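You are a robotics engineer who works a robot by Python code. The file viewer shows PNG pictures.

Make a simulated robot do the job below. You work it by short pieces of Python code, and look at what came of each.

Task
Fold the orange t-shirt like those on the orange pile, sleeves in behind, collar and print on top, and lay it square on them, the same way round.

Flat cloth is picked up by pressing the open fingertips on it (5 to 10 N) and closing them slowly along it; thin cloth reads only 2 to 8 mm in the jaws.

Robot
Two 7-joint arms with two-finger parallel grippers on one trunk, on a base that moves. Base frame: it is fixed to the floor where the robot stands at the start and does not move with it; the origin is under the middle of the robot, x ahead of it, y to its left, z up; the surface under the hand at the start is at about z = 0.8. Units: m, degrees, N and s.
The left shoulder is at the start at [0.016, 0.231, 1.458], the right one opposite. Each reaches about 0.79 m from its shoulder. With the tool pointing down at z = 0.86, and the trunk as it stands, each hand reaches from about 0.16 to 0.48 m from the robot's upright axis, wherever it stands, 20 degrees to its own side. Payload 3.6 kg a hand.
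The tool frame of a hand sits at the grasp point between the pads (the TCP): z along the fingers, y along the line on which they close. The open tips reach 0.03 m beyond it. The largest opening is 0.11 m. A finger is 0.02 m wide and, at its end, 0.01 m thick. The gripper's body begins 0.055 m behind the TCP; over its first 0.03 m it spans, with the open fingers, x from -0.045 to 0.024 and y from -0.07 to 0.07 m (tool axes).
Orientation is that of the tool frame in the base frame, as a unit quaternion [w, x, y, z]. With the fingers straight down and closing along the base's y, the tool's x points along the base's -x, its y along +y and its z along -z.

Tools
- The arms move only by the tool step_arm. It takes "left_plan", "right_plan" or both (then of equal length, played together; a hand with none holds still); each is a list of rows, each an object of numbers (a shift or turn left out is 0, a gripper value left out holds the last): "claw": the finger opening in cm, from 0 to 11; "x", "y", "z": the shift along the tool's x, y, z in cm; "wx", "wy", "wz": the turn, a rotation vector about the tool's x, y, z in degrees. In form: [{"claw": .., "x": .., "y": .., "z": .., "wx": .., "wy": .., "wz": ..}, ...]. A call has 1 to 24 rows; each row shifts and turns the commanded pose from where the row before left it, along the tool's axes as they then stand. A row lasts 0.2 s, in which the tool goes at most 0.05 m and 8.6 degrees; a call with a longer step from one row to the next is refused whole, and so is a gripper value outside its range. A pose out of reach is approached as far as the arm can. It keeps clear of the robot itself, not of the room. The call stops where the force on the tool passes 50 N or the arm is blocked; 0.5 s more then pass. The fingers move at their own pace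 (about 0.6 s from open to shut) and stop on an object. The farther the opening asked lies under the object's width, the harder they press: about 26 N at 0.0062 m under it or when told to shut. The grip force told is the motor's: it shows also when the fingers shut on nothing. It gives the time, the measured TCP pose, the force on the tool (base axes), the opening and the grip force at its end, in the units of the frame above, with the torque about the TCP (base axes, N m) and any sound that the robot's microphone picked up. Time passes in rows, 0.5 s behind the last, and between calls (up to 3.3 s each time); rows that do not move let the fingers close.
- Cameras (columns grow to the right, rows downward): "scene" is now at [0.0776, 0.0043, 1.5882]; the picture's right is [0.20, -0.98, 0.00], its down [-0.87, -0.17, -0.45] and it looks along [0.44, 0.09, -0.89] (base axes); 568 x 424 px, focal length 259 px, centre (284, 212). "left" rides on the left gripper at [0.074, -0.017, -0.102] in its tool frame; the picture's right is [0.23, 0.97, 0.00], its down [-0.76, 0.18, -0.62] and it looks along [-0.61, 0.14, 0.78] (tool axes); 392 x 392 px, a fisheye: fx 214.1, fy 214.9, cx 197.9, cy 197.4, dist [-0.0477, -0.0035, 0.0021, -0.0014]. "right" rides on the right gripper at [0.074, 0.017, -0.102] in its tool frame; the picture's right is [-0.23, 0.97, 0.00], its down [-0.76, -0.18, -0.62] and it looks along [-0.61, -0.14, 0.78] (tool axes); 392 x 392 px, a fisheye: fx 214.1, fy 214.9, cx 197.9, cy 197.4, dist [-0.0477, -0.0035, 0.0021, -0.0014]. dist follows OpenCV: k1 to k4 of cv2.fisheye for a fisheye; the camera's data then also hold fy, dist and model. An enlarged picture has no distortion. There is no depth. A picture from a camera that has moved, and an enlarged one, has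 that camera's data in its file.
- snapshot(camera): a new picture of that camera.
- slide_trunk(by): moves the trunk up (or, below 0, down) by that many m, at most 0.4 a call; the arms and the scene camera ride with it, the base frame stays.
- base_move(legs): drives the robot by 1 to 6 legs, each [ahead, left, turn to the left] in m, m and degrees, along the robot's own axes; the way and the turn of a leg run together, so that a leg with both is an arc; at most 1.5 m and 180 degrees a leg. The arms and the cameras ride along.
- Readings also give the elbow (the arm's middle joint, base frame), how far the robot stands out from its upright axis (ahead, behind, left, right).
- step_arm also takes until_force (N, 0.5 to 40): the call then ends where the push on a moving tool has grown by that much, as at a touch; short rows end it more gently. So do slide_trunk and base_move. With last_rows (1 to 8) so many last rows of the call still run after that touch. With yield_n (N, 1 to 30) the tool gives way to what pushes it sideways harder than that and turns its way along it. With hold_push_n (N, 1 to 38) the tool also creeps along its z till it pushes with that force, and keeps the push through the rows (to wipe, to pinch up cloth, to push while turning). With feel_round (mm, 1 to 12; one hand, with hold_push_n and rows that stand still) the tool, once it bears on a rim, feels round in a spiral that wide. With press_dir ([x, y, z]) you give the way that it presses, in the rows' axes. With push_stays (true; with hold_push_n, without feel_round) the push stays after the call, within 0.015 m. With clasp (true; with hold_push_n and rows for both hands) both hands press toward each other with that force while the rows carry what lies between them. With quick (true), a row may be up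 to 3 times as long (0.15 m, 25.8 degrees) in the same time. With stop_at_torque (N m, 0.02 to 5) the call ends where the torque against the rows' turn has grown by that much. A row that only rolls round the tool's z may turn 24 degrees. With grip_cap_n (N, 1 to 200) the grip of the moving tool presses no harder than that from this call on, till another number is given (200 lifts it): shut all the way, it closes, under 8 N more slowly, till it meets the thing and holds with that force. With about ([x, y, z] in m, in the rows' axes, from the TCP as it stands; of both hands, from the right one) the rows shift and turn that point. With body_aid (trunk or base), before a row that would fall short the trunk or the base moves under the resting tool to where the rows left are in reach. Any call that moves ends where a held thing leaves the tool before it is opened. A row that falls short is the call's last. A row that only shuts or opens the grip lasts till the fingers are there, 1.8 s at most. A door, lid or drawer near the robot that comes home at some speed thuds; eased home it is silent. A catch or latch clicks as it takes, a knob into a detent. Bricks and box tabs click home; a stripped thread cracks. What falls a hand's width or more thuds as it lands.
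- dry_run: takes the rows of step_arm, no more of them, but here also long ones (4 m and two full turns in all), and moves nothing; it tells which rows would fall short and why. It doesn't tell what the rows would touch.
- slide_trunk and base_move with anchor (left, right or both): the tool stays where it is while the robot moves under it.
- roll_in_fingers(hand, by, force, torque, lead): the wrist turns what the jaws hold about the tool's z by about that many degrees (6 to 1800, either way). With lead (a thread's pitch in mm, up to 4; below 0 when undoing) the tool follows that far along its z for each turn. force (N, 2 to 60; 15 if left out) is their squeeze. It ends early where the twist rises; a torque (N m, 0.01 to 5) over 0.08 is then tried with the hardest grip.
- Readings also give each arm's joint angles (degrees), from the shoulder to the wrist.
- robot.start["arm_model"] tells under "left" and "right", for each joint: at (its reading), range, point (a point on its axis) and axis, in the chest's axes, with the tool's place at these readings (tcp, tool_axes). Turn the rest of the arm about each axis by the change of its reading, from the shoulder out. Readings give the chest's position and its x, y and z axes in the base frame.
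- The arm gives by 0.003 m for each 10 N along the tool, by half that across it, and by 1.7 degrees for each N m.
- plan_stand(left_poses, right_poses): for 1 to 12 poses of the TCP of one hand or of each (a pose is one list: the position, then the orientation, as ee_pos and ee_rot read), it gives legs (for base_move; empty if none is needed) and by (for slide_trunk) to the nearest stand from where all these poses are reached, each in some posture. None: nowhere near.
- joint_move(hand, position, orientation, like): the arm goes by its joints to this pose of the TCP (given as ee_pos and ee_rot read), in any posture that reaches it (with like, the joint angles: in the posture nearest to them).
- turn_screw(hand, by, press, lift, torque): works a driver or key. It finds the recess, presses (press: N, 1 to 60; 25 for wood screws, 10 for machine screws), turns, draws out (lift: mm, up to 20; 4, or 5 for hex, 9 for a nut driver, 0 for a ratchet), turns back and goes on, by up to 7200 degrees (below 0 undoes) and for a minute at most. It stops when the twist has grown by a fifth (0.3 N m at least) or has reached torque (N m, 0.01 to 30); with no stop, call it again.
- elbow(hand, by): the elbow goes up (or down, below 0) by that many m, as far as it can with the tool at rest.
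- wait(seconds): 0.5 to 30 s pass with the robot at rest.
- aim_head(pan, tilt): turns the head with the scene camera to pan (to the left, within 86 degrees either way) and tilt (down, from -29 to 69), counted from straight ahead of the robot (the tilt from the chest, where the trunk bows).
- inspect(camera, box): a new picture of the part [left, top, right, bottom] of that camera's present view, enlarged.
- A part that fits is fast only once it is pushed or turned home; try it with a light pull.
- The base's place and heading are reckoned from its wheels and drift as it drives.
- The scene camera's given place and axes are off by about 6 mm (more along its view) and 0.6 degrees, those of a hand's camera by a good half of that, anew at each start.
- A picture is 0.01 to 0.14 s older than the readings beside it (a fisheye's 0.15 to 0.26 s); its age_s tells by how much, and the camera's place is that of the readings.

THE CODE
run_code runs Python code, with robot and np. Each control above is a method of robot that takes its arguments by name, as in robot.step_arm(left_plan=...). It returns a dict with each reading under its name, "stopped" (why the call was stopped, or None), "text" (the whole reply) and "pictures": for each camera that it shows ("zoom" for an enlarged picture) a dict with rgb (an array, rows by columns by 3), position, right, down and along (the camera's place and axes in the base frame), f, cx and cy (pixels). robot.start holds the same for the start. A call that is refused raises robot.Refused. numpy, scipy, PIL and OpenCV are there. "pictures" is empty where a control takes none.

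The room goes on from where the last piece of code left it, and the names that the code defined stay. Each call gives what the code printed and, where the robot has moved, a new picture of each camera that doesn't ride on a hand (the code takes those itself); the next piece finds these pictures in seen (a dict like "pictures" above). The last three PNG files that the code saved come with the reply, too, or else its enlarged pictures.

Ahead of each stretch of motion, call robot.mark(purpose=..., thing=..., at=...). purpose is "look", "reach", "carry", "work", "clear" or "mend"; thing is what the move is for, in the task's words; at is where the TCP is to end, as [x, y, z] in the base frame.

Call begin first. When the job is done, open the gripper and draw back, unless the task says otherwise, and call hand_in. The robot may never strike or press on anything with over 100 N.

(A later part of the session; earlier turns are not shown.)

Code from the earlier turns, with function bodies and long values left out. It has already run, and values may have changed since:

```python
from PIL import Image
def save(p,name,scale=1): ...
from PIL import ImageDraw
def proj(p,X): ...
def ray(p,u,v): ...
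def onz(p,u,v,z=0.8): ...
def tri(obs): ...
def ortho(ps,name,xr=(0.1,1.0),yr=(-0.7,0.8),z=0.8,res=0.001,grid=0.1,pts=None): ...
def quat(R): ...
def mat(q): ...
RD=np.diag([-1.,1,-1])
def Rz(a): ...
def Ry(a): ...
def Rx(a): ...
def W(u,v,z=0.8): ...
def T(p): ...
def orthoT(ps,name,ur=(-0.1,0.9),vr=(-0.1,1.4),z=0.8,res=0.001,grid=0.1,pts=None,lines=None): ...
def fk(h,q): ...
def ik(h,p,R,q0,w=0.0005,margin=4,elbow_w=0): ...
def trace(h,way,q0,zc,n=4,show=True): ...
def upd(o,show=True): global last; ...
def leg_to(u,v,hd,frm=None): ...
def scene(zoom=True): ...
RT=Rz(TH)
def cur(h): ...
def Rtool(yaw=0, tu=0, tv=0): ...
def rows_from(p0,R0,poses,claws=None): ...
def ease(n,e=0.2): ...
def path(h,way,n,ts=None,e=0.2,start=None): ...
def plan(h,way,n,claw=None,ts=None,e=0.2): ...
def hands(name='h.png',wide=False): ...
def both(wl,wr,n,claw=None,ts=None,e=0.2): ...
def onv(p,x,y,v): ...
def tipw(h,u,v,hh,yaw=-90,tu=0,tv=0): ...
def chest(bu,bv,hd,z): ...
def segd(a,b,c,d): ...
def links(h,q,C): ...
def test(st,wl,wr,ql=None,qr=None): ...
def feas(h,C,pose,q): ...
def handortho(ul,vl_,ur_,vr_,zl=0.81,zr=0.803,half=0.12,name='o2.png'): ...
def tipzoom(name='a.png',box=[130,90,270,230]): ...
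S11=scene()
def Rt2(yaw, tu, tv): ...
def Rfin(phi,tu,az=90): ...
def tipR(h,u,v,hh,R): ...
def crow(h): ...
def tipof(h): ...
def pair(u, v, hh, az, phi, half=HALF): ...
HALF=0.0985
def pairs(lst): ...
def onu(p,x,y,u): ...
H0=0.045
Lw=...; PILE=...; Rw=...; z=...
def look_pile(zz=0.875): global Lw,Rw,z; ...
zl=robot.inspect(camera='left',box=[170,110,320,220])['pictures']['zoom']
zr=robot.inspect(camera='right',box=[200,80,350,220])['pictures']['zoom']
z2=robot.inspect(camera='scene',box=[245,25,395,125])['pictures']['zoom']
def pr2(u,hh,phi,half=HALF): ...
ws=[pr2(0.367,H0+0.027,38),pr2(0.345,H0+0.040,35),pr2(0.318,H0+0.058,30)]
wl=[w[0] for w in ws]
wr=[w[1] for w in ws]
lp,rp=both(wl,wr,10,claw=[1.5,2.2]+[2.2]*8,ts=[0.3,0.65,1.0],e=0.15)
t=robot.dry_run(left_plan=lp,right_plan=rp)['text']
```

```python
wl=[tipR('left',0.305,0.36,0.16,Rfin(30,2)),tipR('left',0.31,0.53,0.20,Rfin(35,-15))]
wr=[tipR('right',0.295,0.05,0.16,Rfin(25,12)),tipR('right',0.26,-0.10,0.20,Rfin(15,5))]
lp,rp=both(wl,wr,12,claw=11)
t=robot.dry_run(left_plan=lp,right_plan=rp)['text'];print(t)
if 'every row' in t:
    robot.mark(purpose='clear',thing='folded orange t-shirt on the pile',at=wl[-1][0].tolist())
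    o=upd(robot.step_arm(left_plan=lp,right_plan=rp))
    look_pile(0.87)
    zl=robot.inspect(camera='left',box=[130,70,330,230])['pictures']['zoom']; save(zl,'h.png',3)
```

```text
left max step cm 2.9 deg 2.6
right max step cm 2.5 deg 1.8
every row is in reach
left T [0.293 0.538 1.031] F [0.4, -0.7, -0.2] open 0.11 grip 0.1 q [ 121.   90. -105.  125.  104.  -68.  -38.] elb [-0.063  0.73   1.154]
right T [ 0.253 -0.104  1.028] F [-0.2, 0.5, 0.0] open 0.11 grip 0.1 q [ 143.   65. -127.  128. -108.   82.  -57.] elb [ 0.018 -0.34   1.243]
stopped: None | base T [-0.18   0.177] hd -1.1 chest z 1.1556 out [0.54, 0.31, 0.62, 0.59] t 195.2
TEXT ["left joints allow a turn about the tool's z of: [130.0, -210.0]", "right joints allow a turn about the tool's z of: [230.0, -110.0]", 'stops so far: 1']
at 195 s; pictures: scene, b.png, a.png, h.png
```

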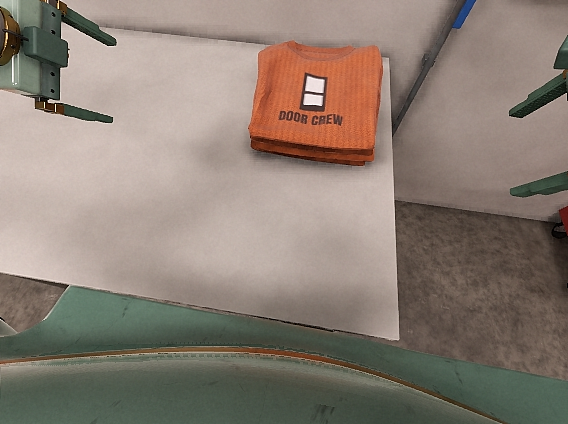

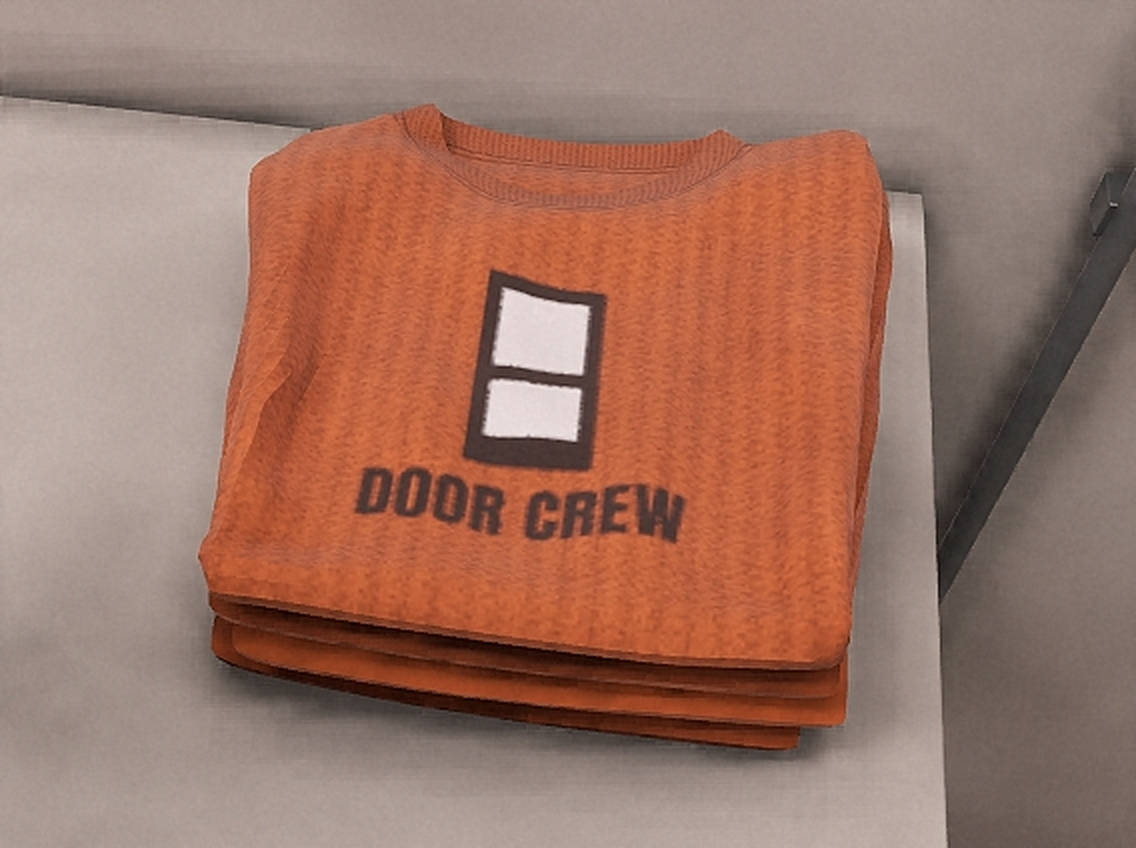

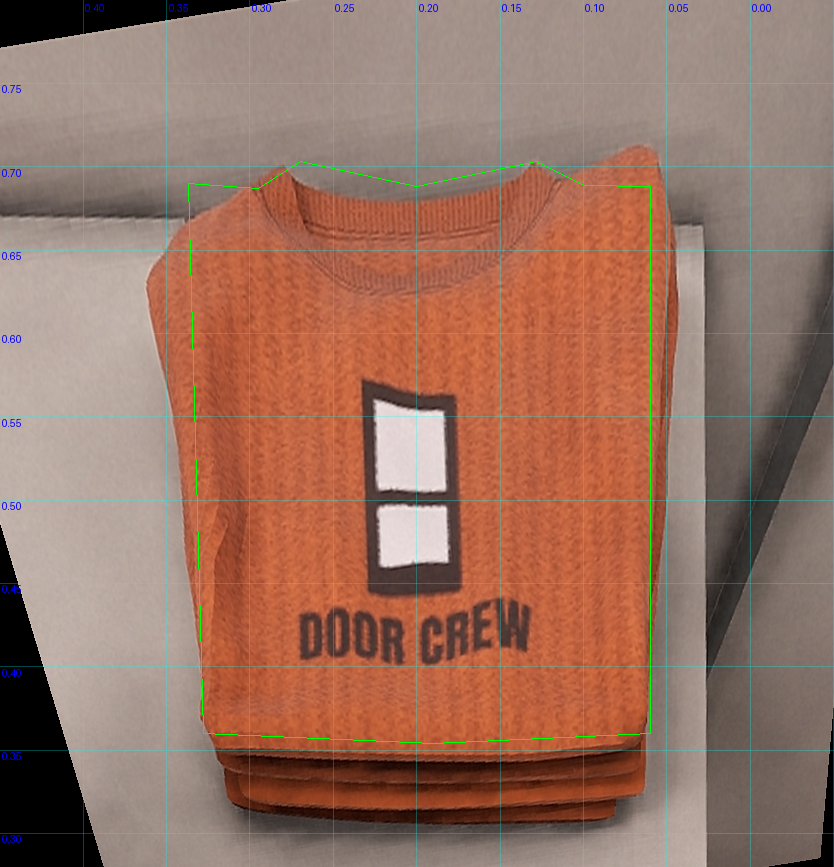

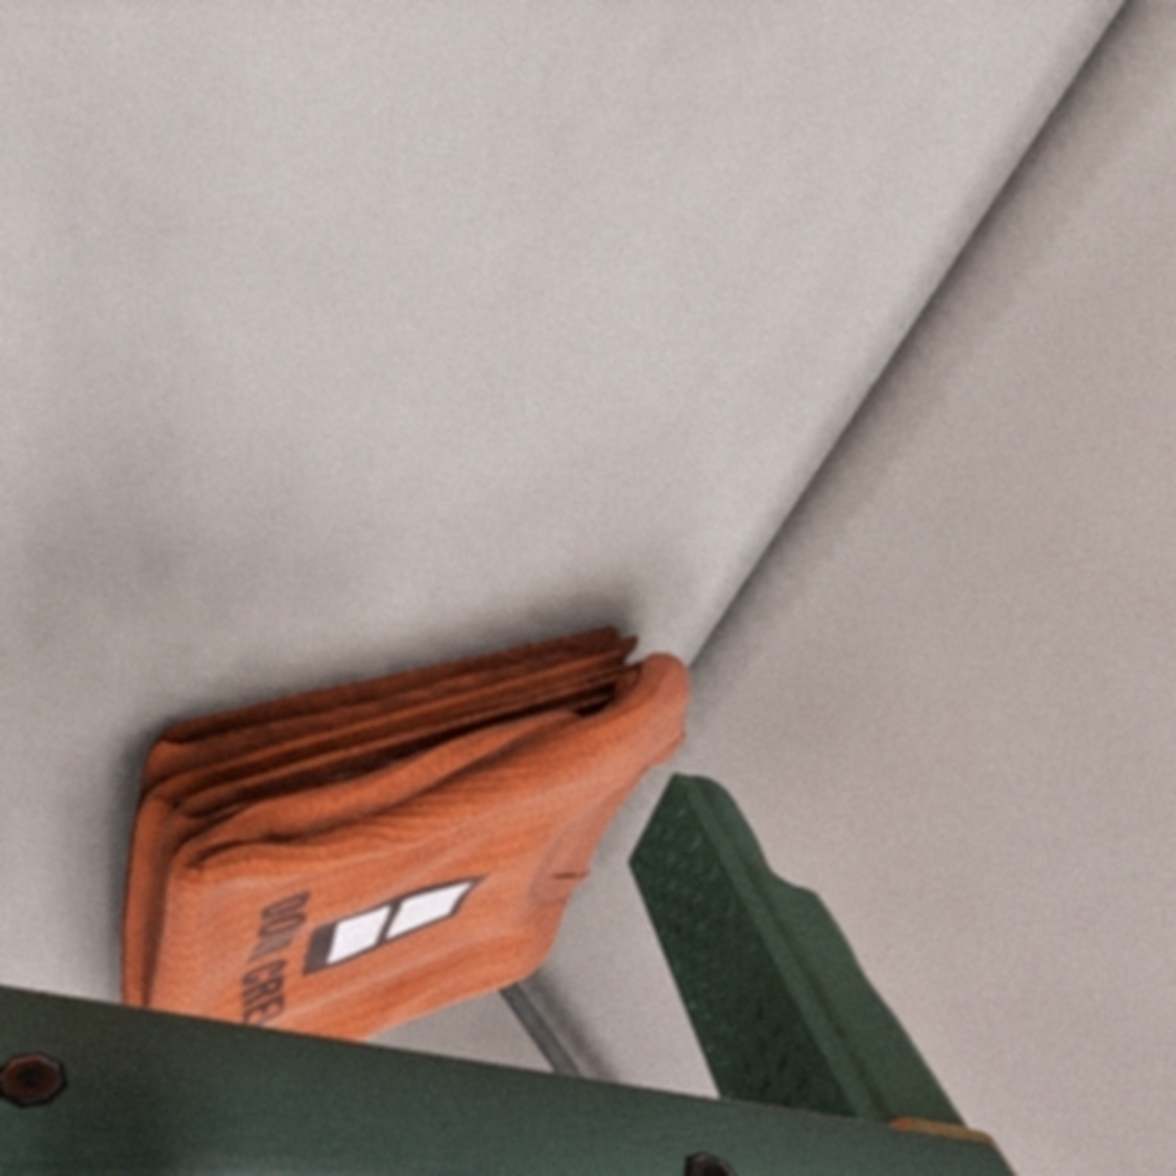

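```python
zl2=robot.inspect(camera='left',box=[195,160,265,230])['pictures']['zoom']; save(zl2,'h.png',3)
z2=robot.inspect(camera='scene',box=[240,30,335,100])['pictures']['zoom']; save(z2,'a.png',2)
z3=robot.inspect(camera='scene',box=[315,30,410,125])['pictures']['zoom']; save(z3,'b.png',2)
def P(p,x,y,s): return (p,x/s,y/s)
print('left shoulder bulge',T(tri([P(z,252,170,2),P(zl,665,655,3)])))
print('left collar tip',T(tri([P(z,433,104,2),P(zl,588,877,3)])))
print('right shoulder',T(tri([P(z,850,132,2),P(zl,540,965,3)])))
print('near left corner',T(tri([P(z,203,552,2),P(zl,182,862,3)])))
print('print TL',T(tri([P(z,491,271,2),P(zl,486,876,3)])),'BL',T(tri([P(z,463,461,2),P(zl,315,927,3)])))
```

```text
left shoulder bulge [0.633 0.362 0.87 ]
left collar tip [0.585 0.265 0.933]
right shoulder [0.665 0.072 0.9  ]
near left corner [0.357 0.324 0.881]
print TL [0.55  0.231 0.888] BL [0.438 0.228 0.878]
at 195 s; pictures: h.png, a.png, b.png
```

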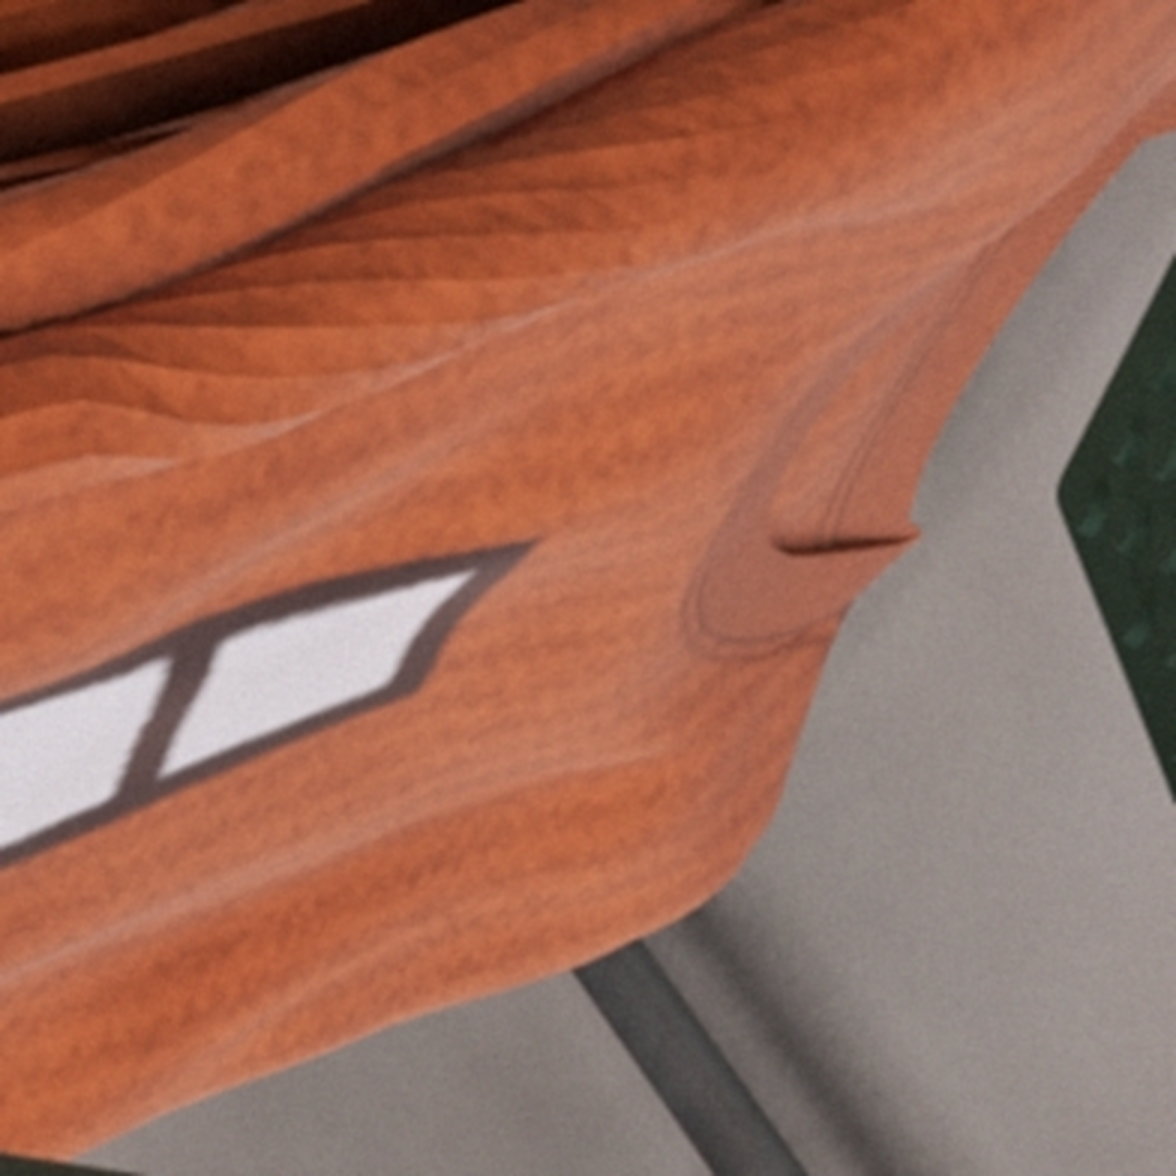

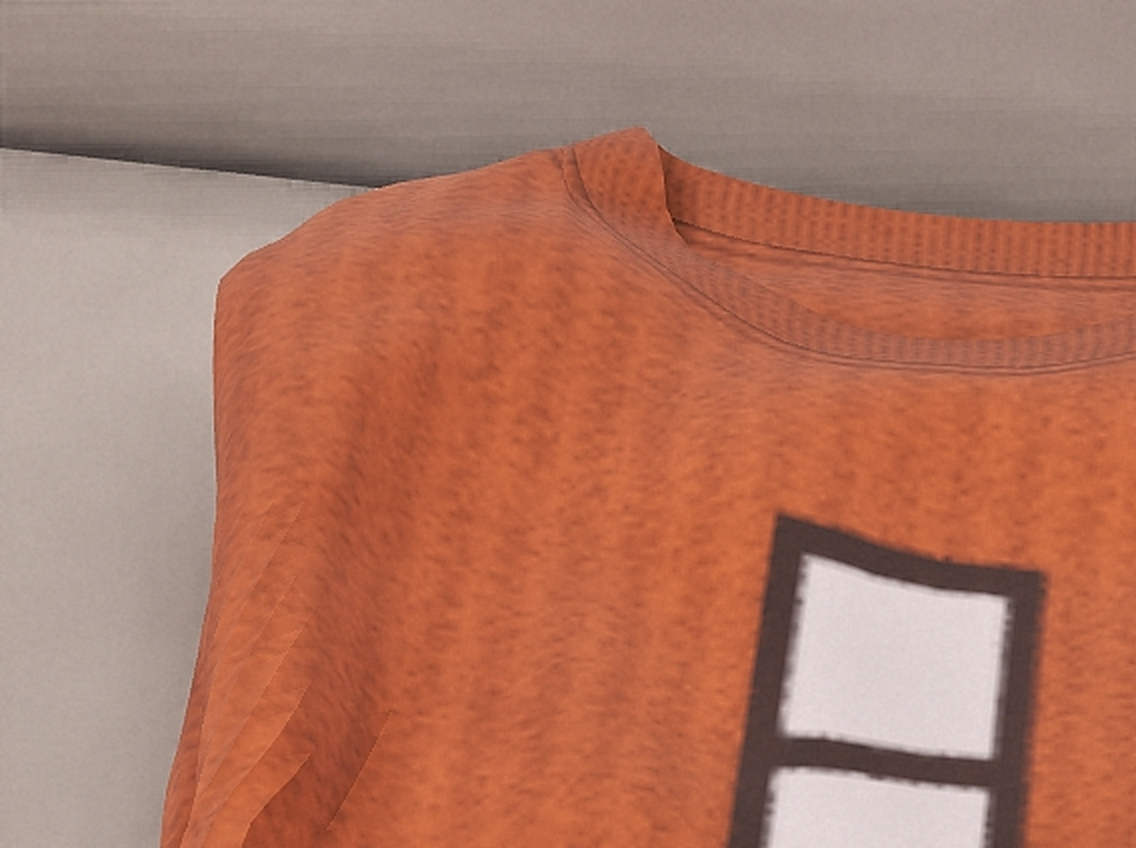

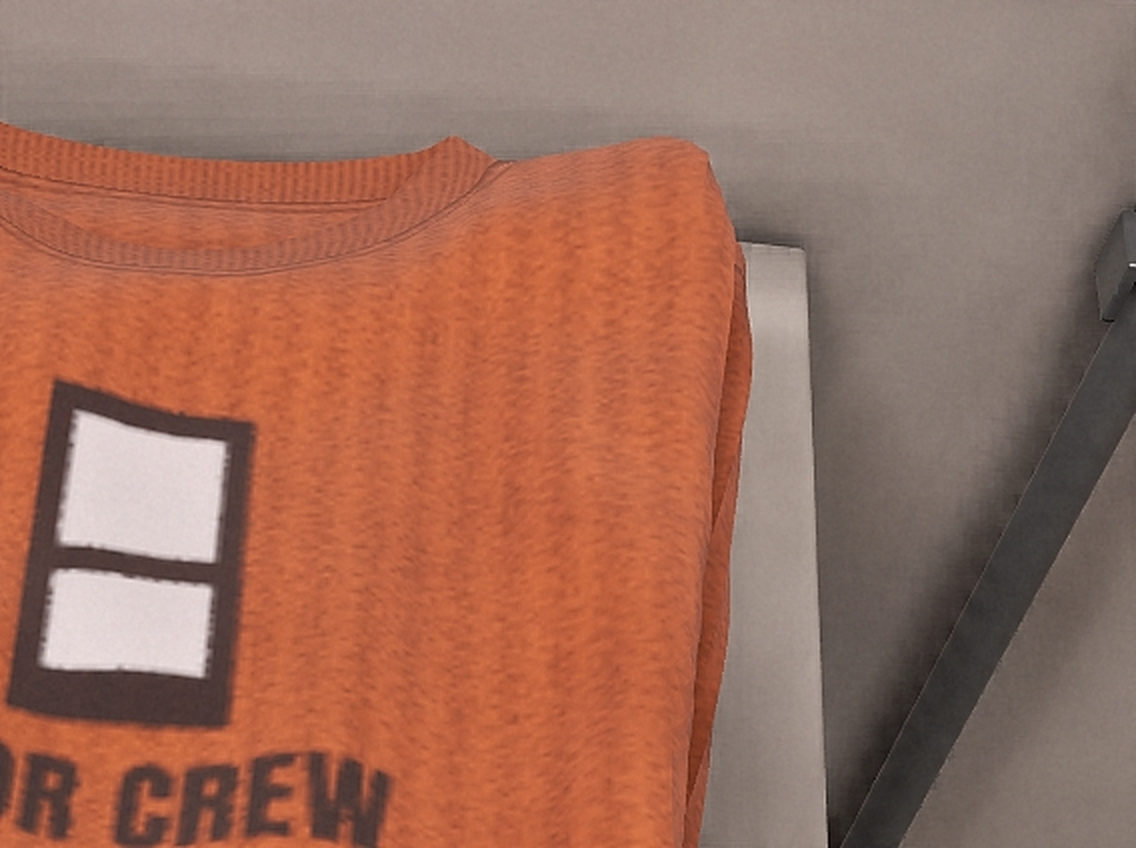

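```python
lr=robot.snapshot(camera='left')['pictures']['left']; c=proj(lr,W(0.62,0.345,0.865)); print(c)
x,y=int(c[0]),int(c[1])
zl3=robot.inspect(camera='left',box=[x-30,y-26,x+26,y+30])['pictures']['zoom']
im=np.asarray(zl3['rgb']).astype(float); im=(255*(im/255)**0.7).clip(0,255).astype(np.uint8)
I=Image.fromarray(im).resize((1176,1176),Image.LANCZOS); d=ImageDraw.Draw(I)
for zz,col in ((0.85,(0,255,0)),(0.88,(0,255,255))):
    uv=proj(zl3,np.array([W(u,0.337,zz) for u in (0.5,0.55,0.6,0.65,0.69)]))*3; d.line([tuple(q) for q in uv],fill=col)
    for q in uv: d.ellipse([q[0]-3,q[1]-3,q[0]+3,q[1]+3],fill=col)
I.rotate(180).save('h.png')
```

```text
[257.559 148.476]
at 195 s; pictures: h.png
```

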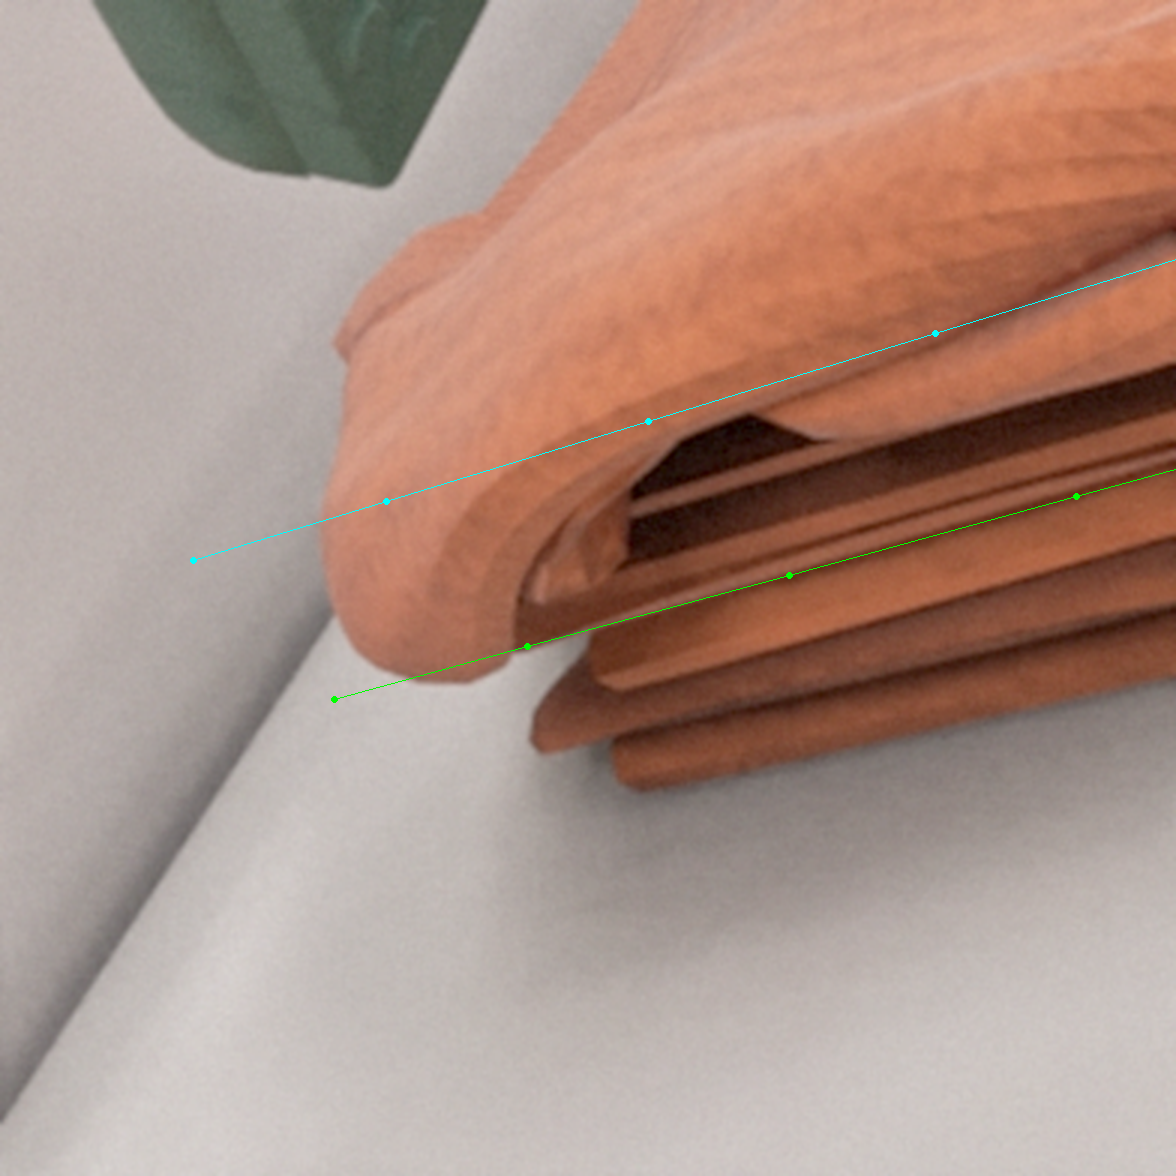

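```python
def Rp(tu,az): return RT@Rz(az)@Ry(-tu)@Rz(-180)@RD
for tu,az,uc in ((68,-12,0.66),(62,-12,0.655),(68,-12,0.65)):
    wl=[tipR('left',0.52,0.50,0.15,RT@Rz(-14)@Ry(-52)@Rz(-140)@RD),tipR('left',uc-0.008,0.475,0.075,Rp(tu,az)),tipR('left',uc,0.455,0.066,Rp(tu,az))]
    lp=plan('left',wl,17,ts=[0.48,0.9,1.0])
    push=rows_from(*wl[-1],[tipR('left',uc,0.455-0.057*k/6,0.066,Rp(tu,az)) for k in range(1,7)])
    t=robot.dry_run(left_plan=lp+push)['text'];print(tu,az,uc,t)
    if 'every row' in t: break
```

```text
left max step cm 3.3 deg 9.4
68 -12 0.66 every row is in reach
at 195 s; pictures: scene
```

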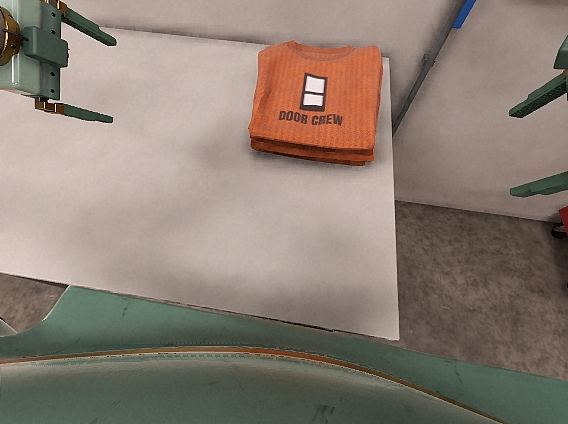

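```python
tu,az,uc=68,-12,0.66
wl=[tipR('left',0.52,0.50,0.15,RT@Rz(-14)@Ry(-52)@Rz(-140)@RD),tipR('left',uc-0.008,0.475,0.075,Rp(tu,az)),tipR('left',uc,0.455,0.066,Rp(tu,az))]
lp=plan('left',wl,20,ts=[0.48,0.9,1.0])
t=robot.dry_run(left_plan=lp)['text'];print(t)
if 'every row' in t:
    robot.mark(purpose='reach',thing='folded orange t-shirt, its drooping left shoulder',at=wl[-1][0].tolist())
    o=upd(robot.step_arm(left_plan=lp))
    z=robot.inspect(camera='scene',box=[210,20,430,185])['pictures']['zoom']; save(z,'b.png',2)
    lr=robot.snapshot(camera='left')['pictures']['left']; save(lr,'h.png',2.5)
    orthoT(lr,'a.png',ur=(0.55,0.75),vr=(0.25,0.5),z=0.868,res=0.0003,grid=0.02,lines=PILE)
```

```text
left max step cm 2.8 deg 8.0
every row is in reach
left T [0.632 0.46  0.883] F [0.9, 0.1, 0.1] open 0.11 grip 0.1 q [  84.   23. -106.   31.   36.    4. -118.] elb [0.192 0.508 1.065]
right T [ 0.254 -0.103  1.028] F [-0.4, 0.1, 0.2] open 0.11 grip 0.1 q [ 140.   65. -124.  128. -110.   84.  -57.] elb [ 0.019 -0.342  1.239]
stopped: None | base T [-0.18   0.177] hd -1.1 chest z 1.1564 out [0.85, 0.31, 0.41, 0.59] t 199.5
TEXT ["left joints allow a turn about the tool's z of: [140.0, -320.0]", 'stops so far: 1']
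at 200 s; pictures: scene, b.png, h.png, a.png
```

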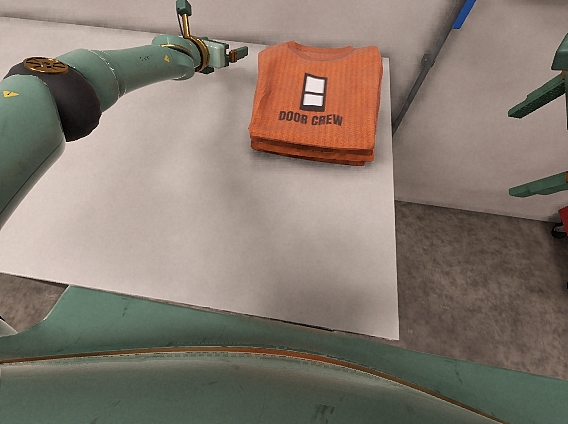

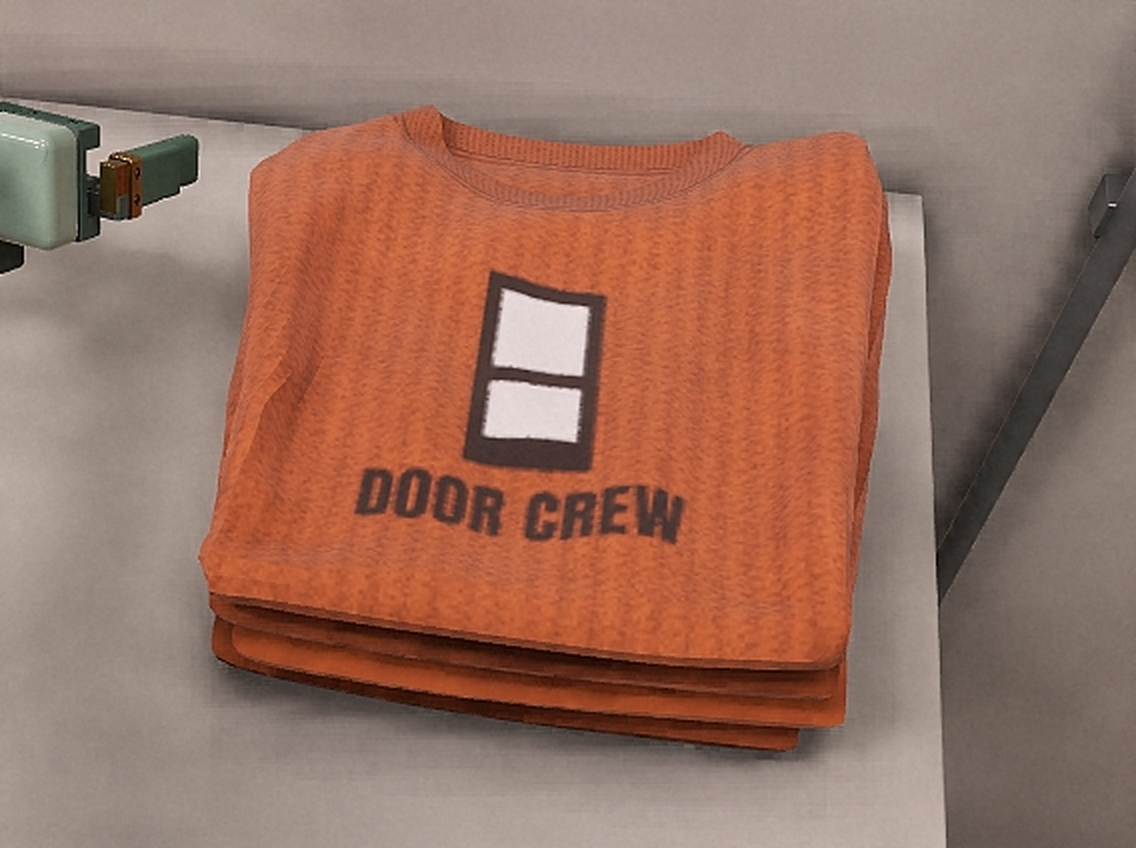

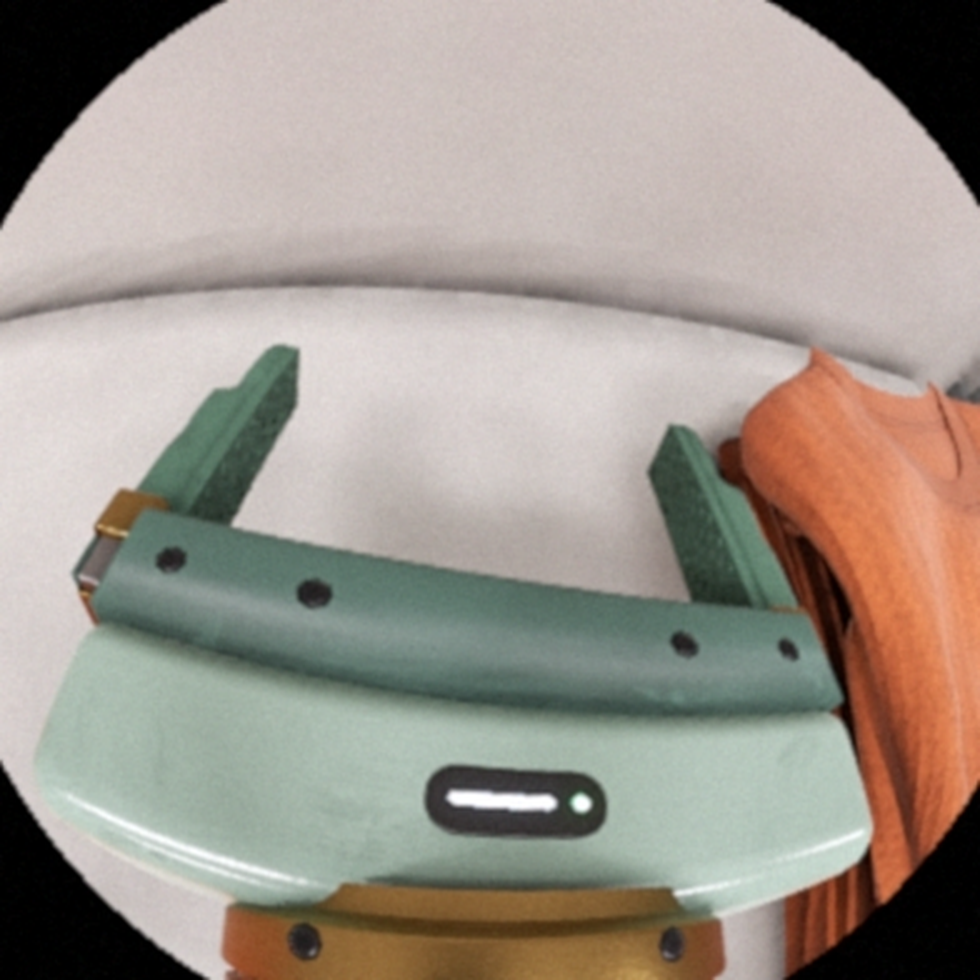

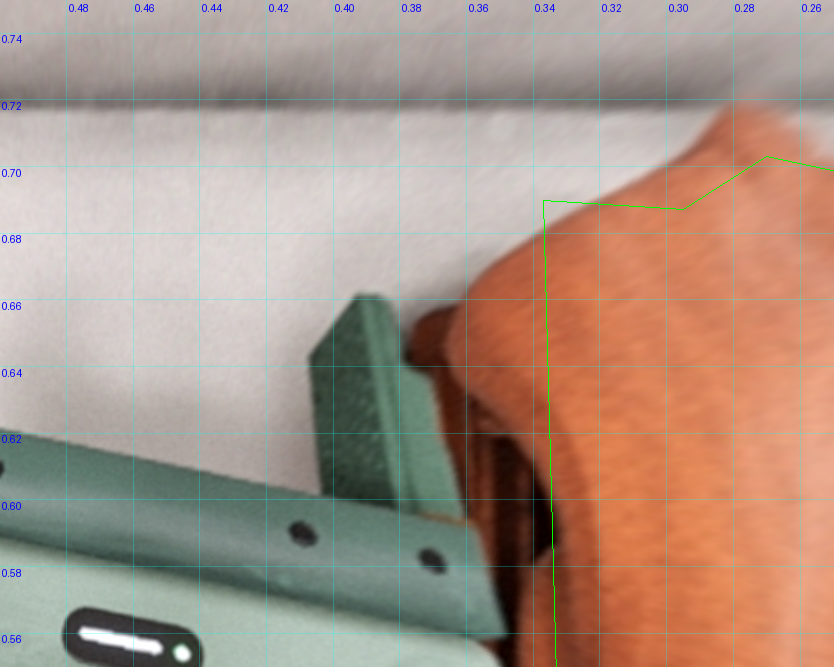

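```python
lp=plan('left',[tipR('left',0.666,0.396,0.067,Rp(68,-12))],9)
t=robot.dry_run(left_plan=lp)['text'];print(t)
if 'every row' in t:
    robot.mark(purpose='work',thing='folded orange t-shirt, square its left shoulder with the pile',at=tipR('left',0.666,0.396,0.067,Rp(68,-12))[0].tolist())
    o=upd(robot.step_arm(left_plan=lp,until_force=5))
    z=robot.inspect(camera='scene',box=[210,20,430,185])['pictures']['zoom']; save(z,'b.png',2)
    lr=robot.snapshot(camera='left')['pictures']['left']; save(lr,'h.png',2.5)
    orthoT([z],'a.png',ur=(0.28,0.80),vr=(-0.05,0.45),z=0.87,res=0.0006,grid=0.05,lines=PILE)
```

```text
left max step cm 0.8 deg 0.0
every row is in reach
left T [0.64  0.402 0.886] F [1.1, 2.0, 0.7] open 0.1096 grip 0.1 q [  83.   17.  -98.   30.   34.   -3. -119.] elb [0.199 0.476 1.059]
right T [ 0.254 -0.103  1.028] F [-0.5, 0.2, 0.4] open 0.11 grip 0.1 q [ 140.   65. -124.  128. -110.   84.  -57.] elb [ 0.021 -0.341  1.239]
stopped: None | base T [-0.18   0.177] hd -1.1 chest z 1.1564 out [0.86, 0.31, 0.36, 0.59] t 202.4
TEXT ["left joints allow a turn about the tool's z of: [200.0, -360.0]", 'stops so far: 1']
at 203 s; pictures: scene, b.png, h.png, a.png
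```

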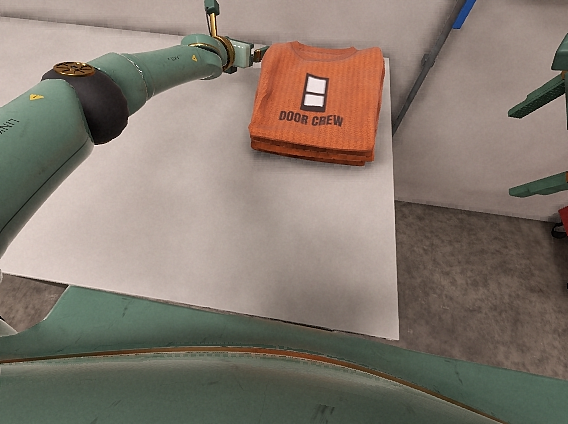

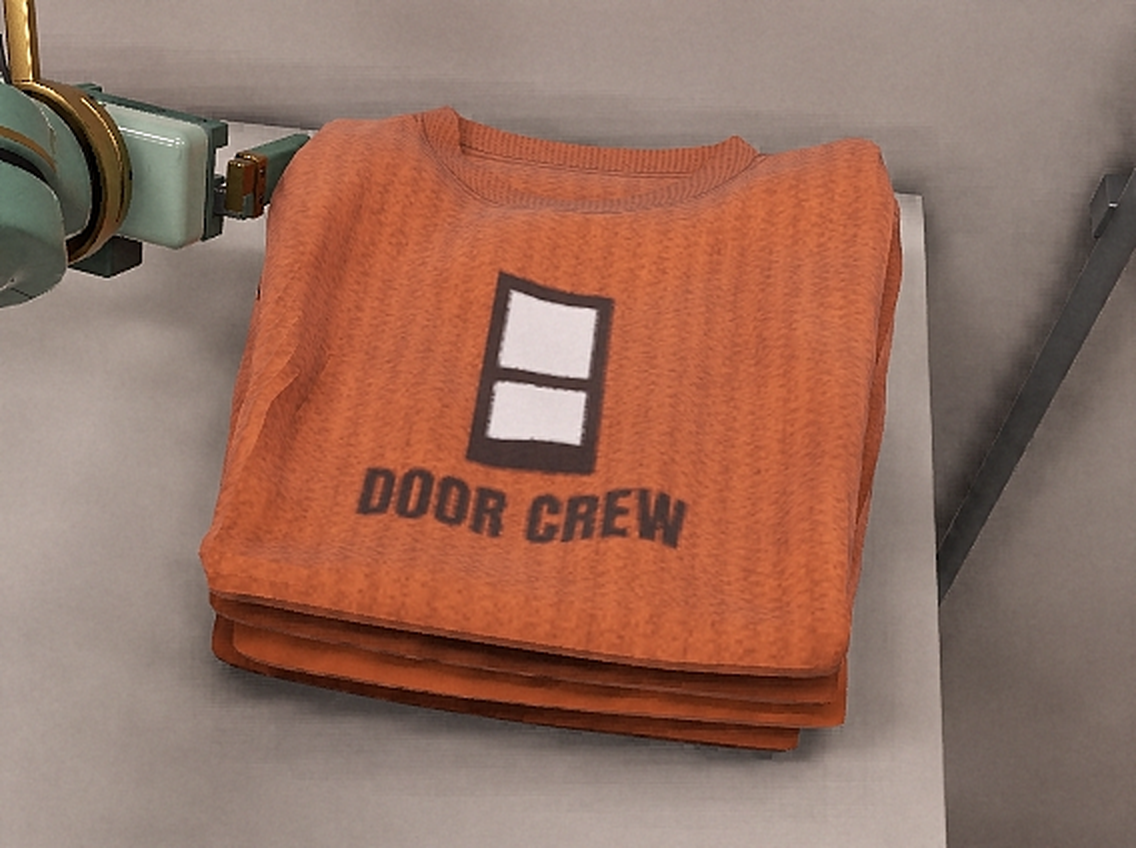

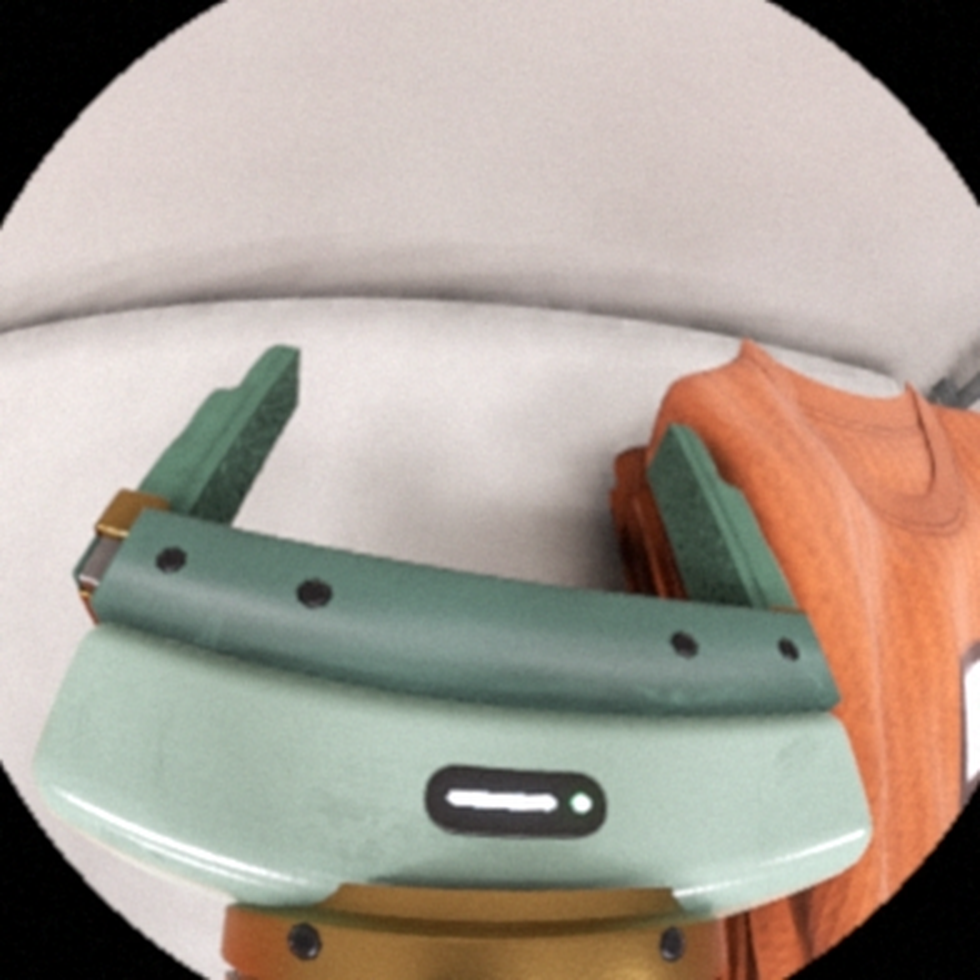

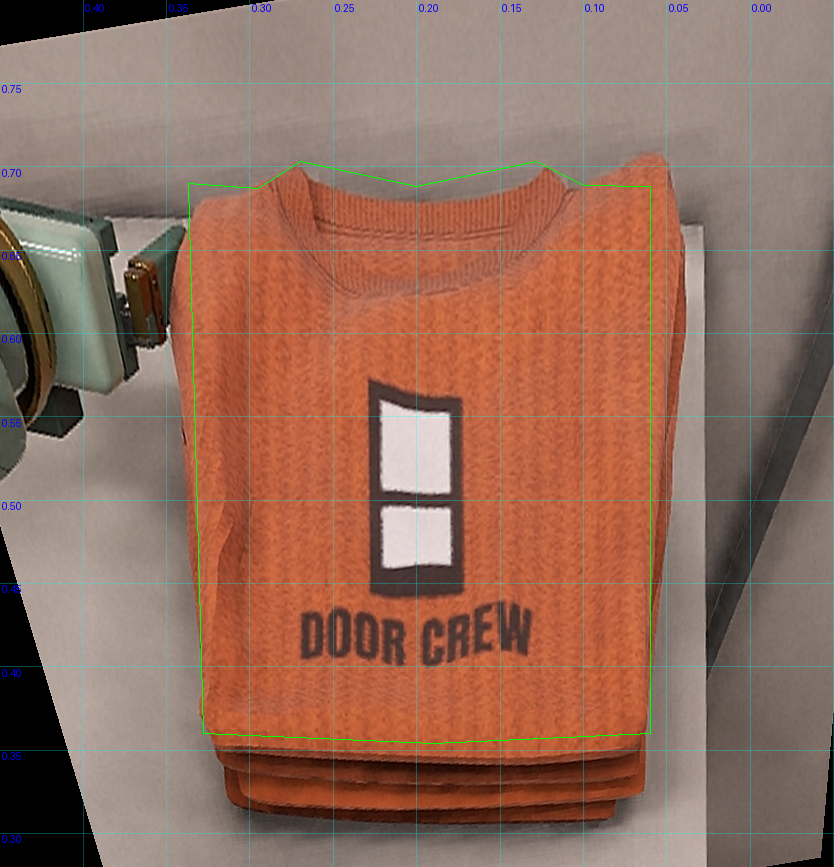

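```python
sc=robot.snapshot(camera='scene')['pictures']['scene']
for u in (0.68,0.72,0.76): print(u,onu(sc,457,27,u),onu(sc,470,0,u),onu(sc,428,62,u))
rw=robot.inspect(camera='right',box=[0,0,392,392])['pictures']['zoom']; save(rw,'h.png',2)
print('handle end (S11 view + this view)',T(tri([(sc,457,27),(S11[0],519,38)])))
for tu,uc in ((68,0.645),(60,0.64),(52,0.625)):
    wr=[tipR('right',0.48,-0.08,0.15,RT@Rz(8)@Ry(-42)@Rz(-135)@RD),tipR('right',uc-0.01,-0.062,0.075,Rp(tu,12)),tipR('right',uc,-0.05,0.066,Rp(tu,12))]
    rp=plan('right',wr,19,ts=[0.48,0.92,1.0])
    push=rows_from(*wr[-1],[tipR('right',uc,-0.05+0.046*k/4,0.066,Rp(tu,12)) for k in range(1,5)])
    t=robot.dry_run(right_plan=rp+push)['text'];print(tu,uc,t)
```

```text
0.68 [ 0.68  -0.099  0.946] [ 0.68  -0.096  0.998] [ 0.68  -0.076  0.861]
0.72 [ 0.72  -0.116  0.927] [ 0.72  -0.112  0.982] [ 0.72  -0.091  0.837]
0.76 [ 0.76  -0.132  0.908] [ 0.76  -0.128  0.966] [ 0.76  -0.106  0.812]
handle end (S11 view + this view) [ 0.73  -0.12   0.921]
right max step cm 2.9 deg 7.1
68 0.645 every row is in reach
right max step cm 2.9 deg 6.6
60 0.64 every row is in reach
right max step cm 2.9 deg 6.2
52 0.625 every row is in reach
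at 203 s; pictures: scene, h.png
```

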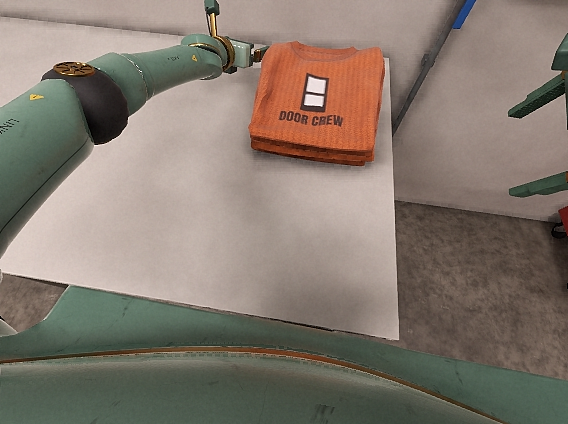

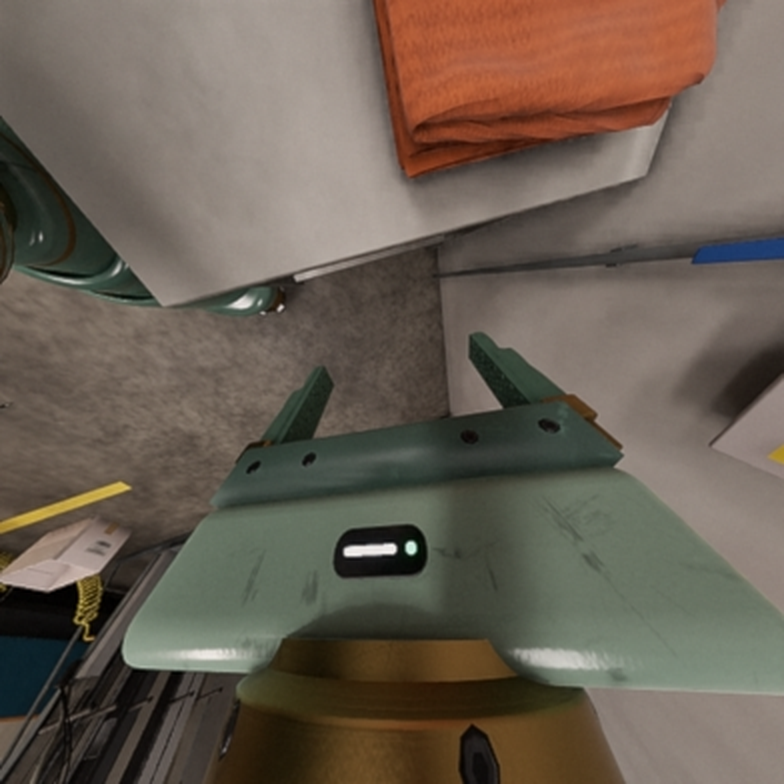

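```python
tu,uc=68,0.648
wr=[tipR('right',0.48,-0.08,0.15,RT@Rz(8)@Ry(-42)@Rz(-135)@RD),tipR('right',uc-0.01,-0.062,0.075,Rp(tu,12)),tipR('right',uc,-0.05,0.064,Rp(tu,12))]
rp=plan('right',wr,19,ts=[0.48,0.92,1.0])
t=robot.dry_run(right_plan=rp)['text'];print(t)
if 'every row' in t:
    robot.mark(purpose='reach',thing='folded orange t-shirt, its right side',at=wr[-1][0].tolist())
    o=upd(robot.step_arm(right_plan=rp))
    rr=robot.snapshot(camera='right')['pictures']['right']; save(rr,'h.png',2.5)
    z=robot.inspect(camera='scene',box=[210,20,430,185])['pictures']['zoom']; save(z,'b.png',2)
    orthoT(rr,'a.png',ur=(0.52,0.74),vr=(-0.1,0.15),z=0.858,res=0.0003,grid=0.02,lines=PILE)
```

```text
right max step cm 2.9 deg 7.1
every row is in reach
left T [0.639 0.402 0.885] F [1.0, 1.1, 0.5] open 0.11 grip 0.1 q [  83.   17.  -97.   30.   34.   -3. -119.] elb [0.197 0.477 1.058]
right T [ 0.621 -0.055  0.875] F [-1.0, 0.8, 0.4] open 0.11 grip 0.0 q [  77.   19.  -81.   36. -146.    8.   39.] elb [ 0.178 -0.144  1.038]
stopped: None | base T [-0.18   0.177] hd -1.1 chest z 1.1566 out [0.86, 0.31, 0.37, 0.38] t 206.7
TEXT ["right joints allow a turn about the tool's z of: [230.0, -240.0]", 'stops so far: 1']
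at 207 s; pictures: scene, h.png, b.png, a.png
```

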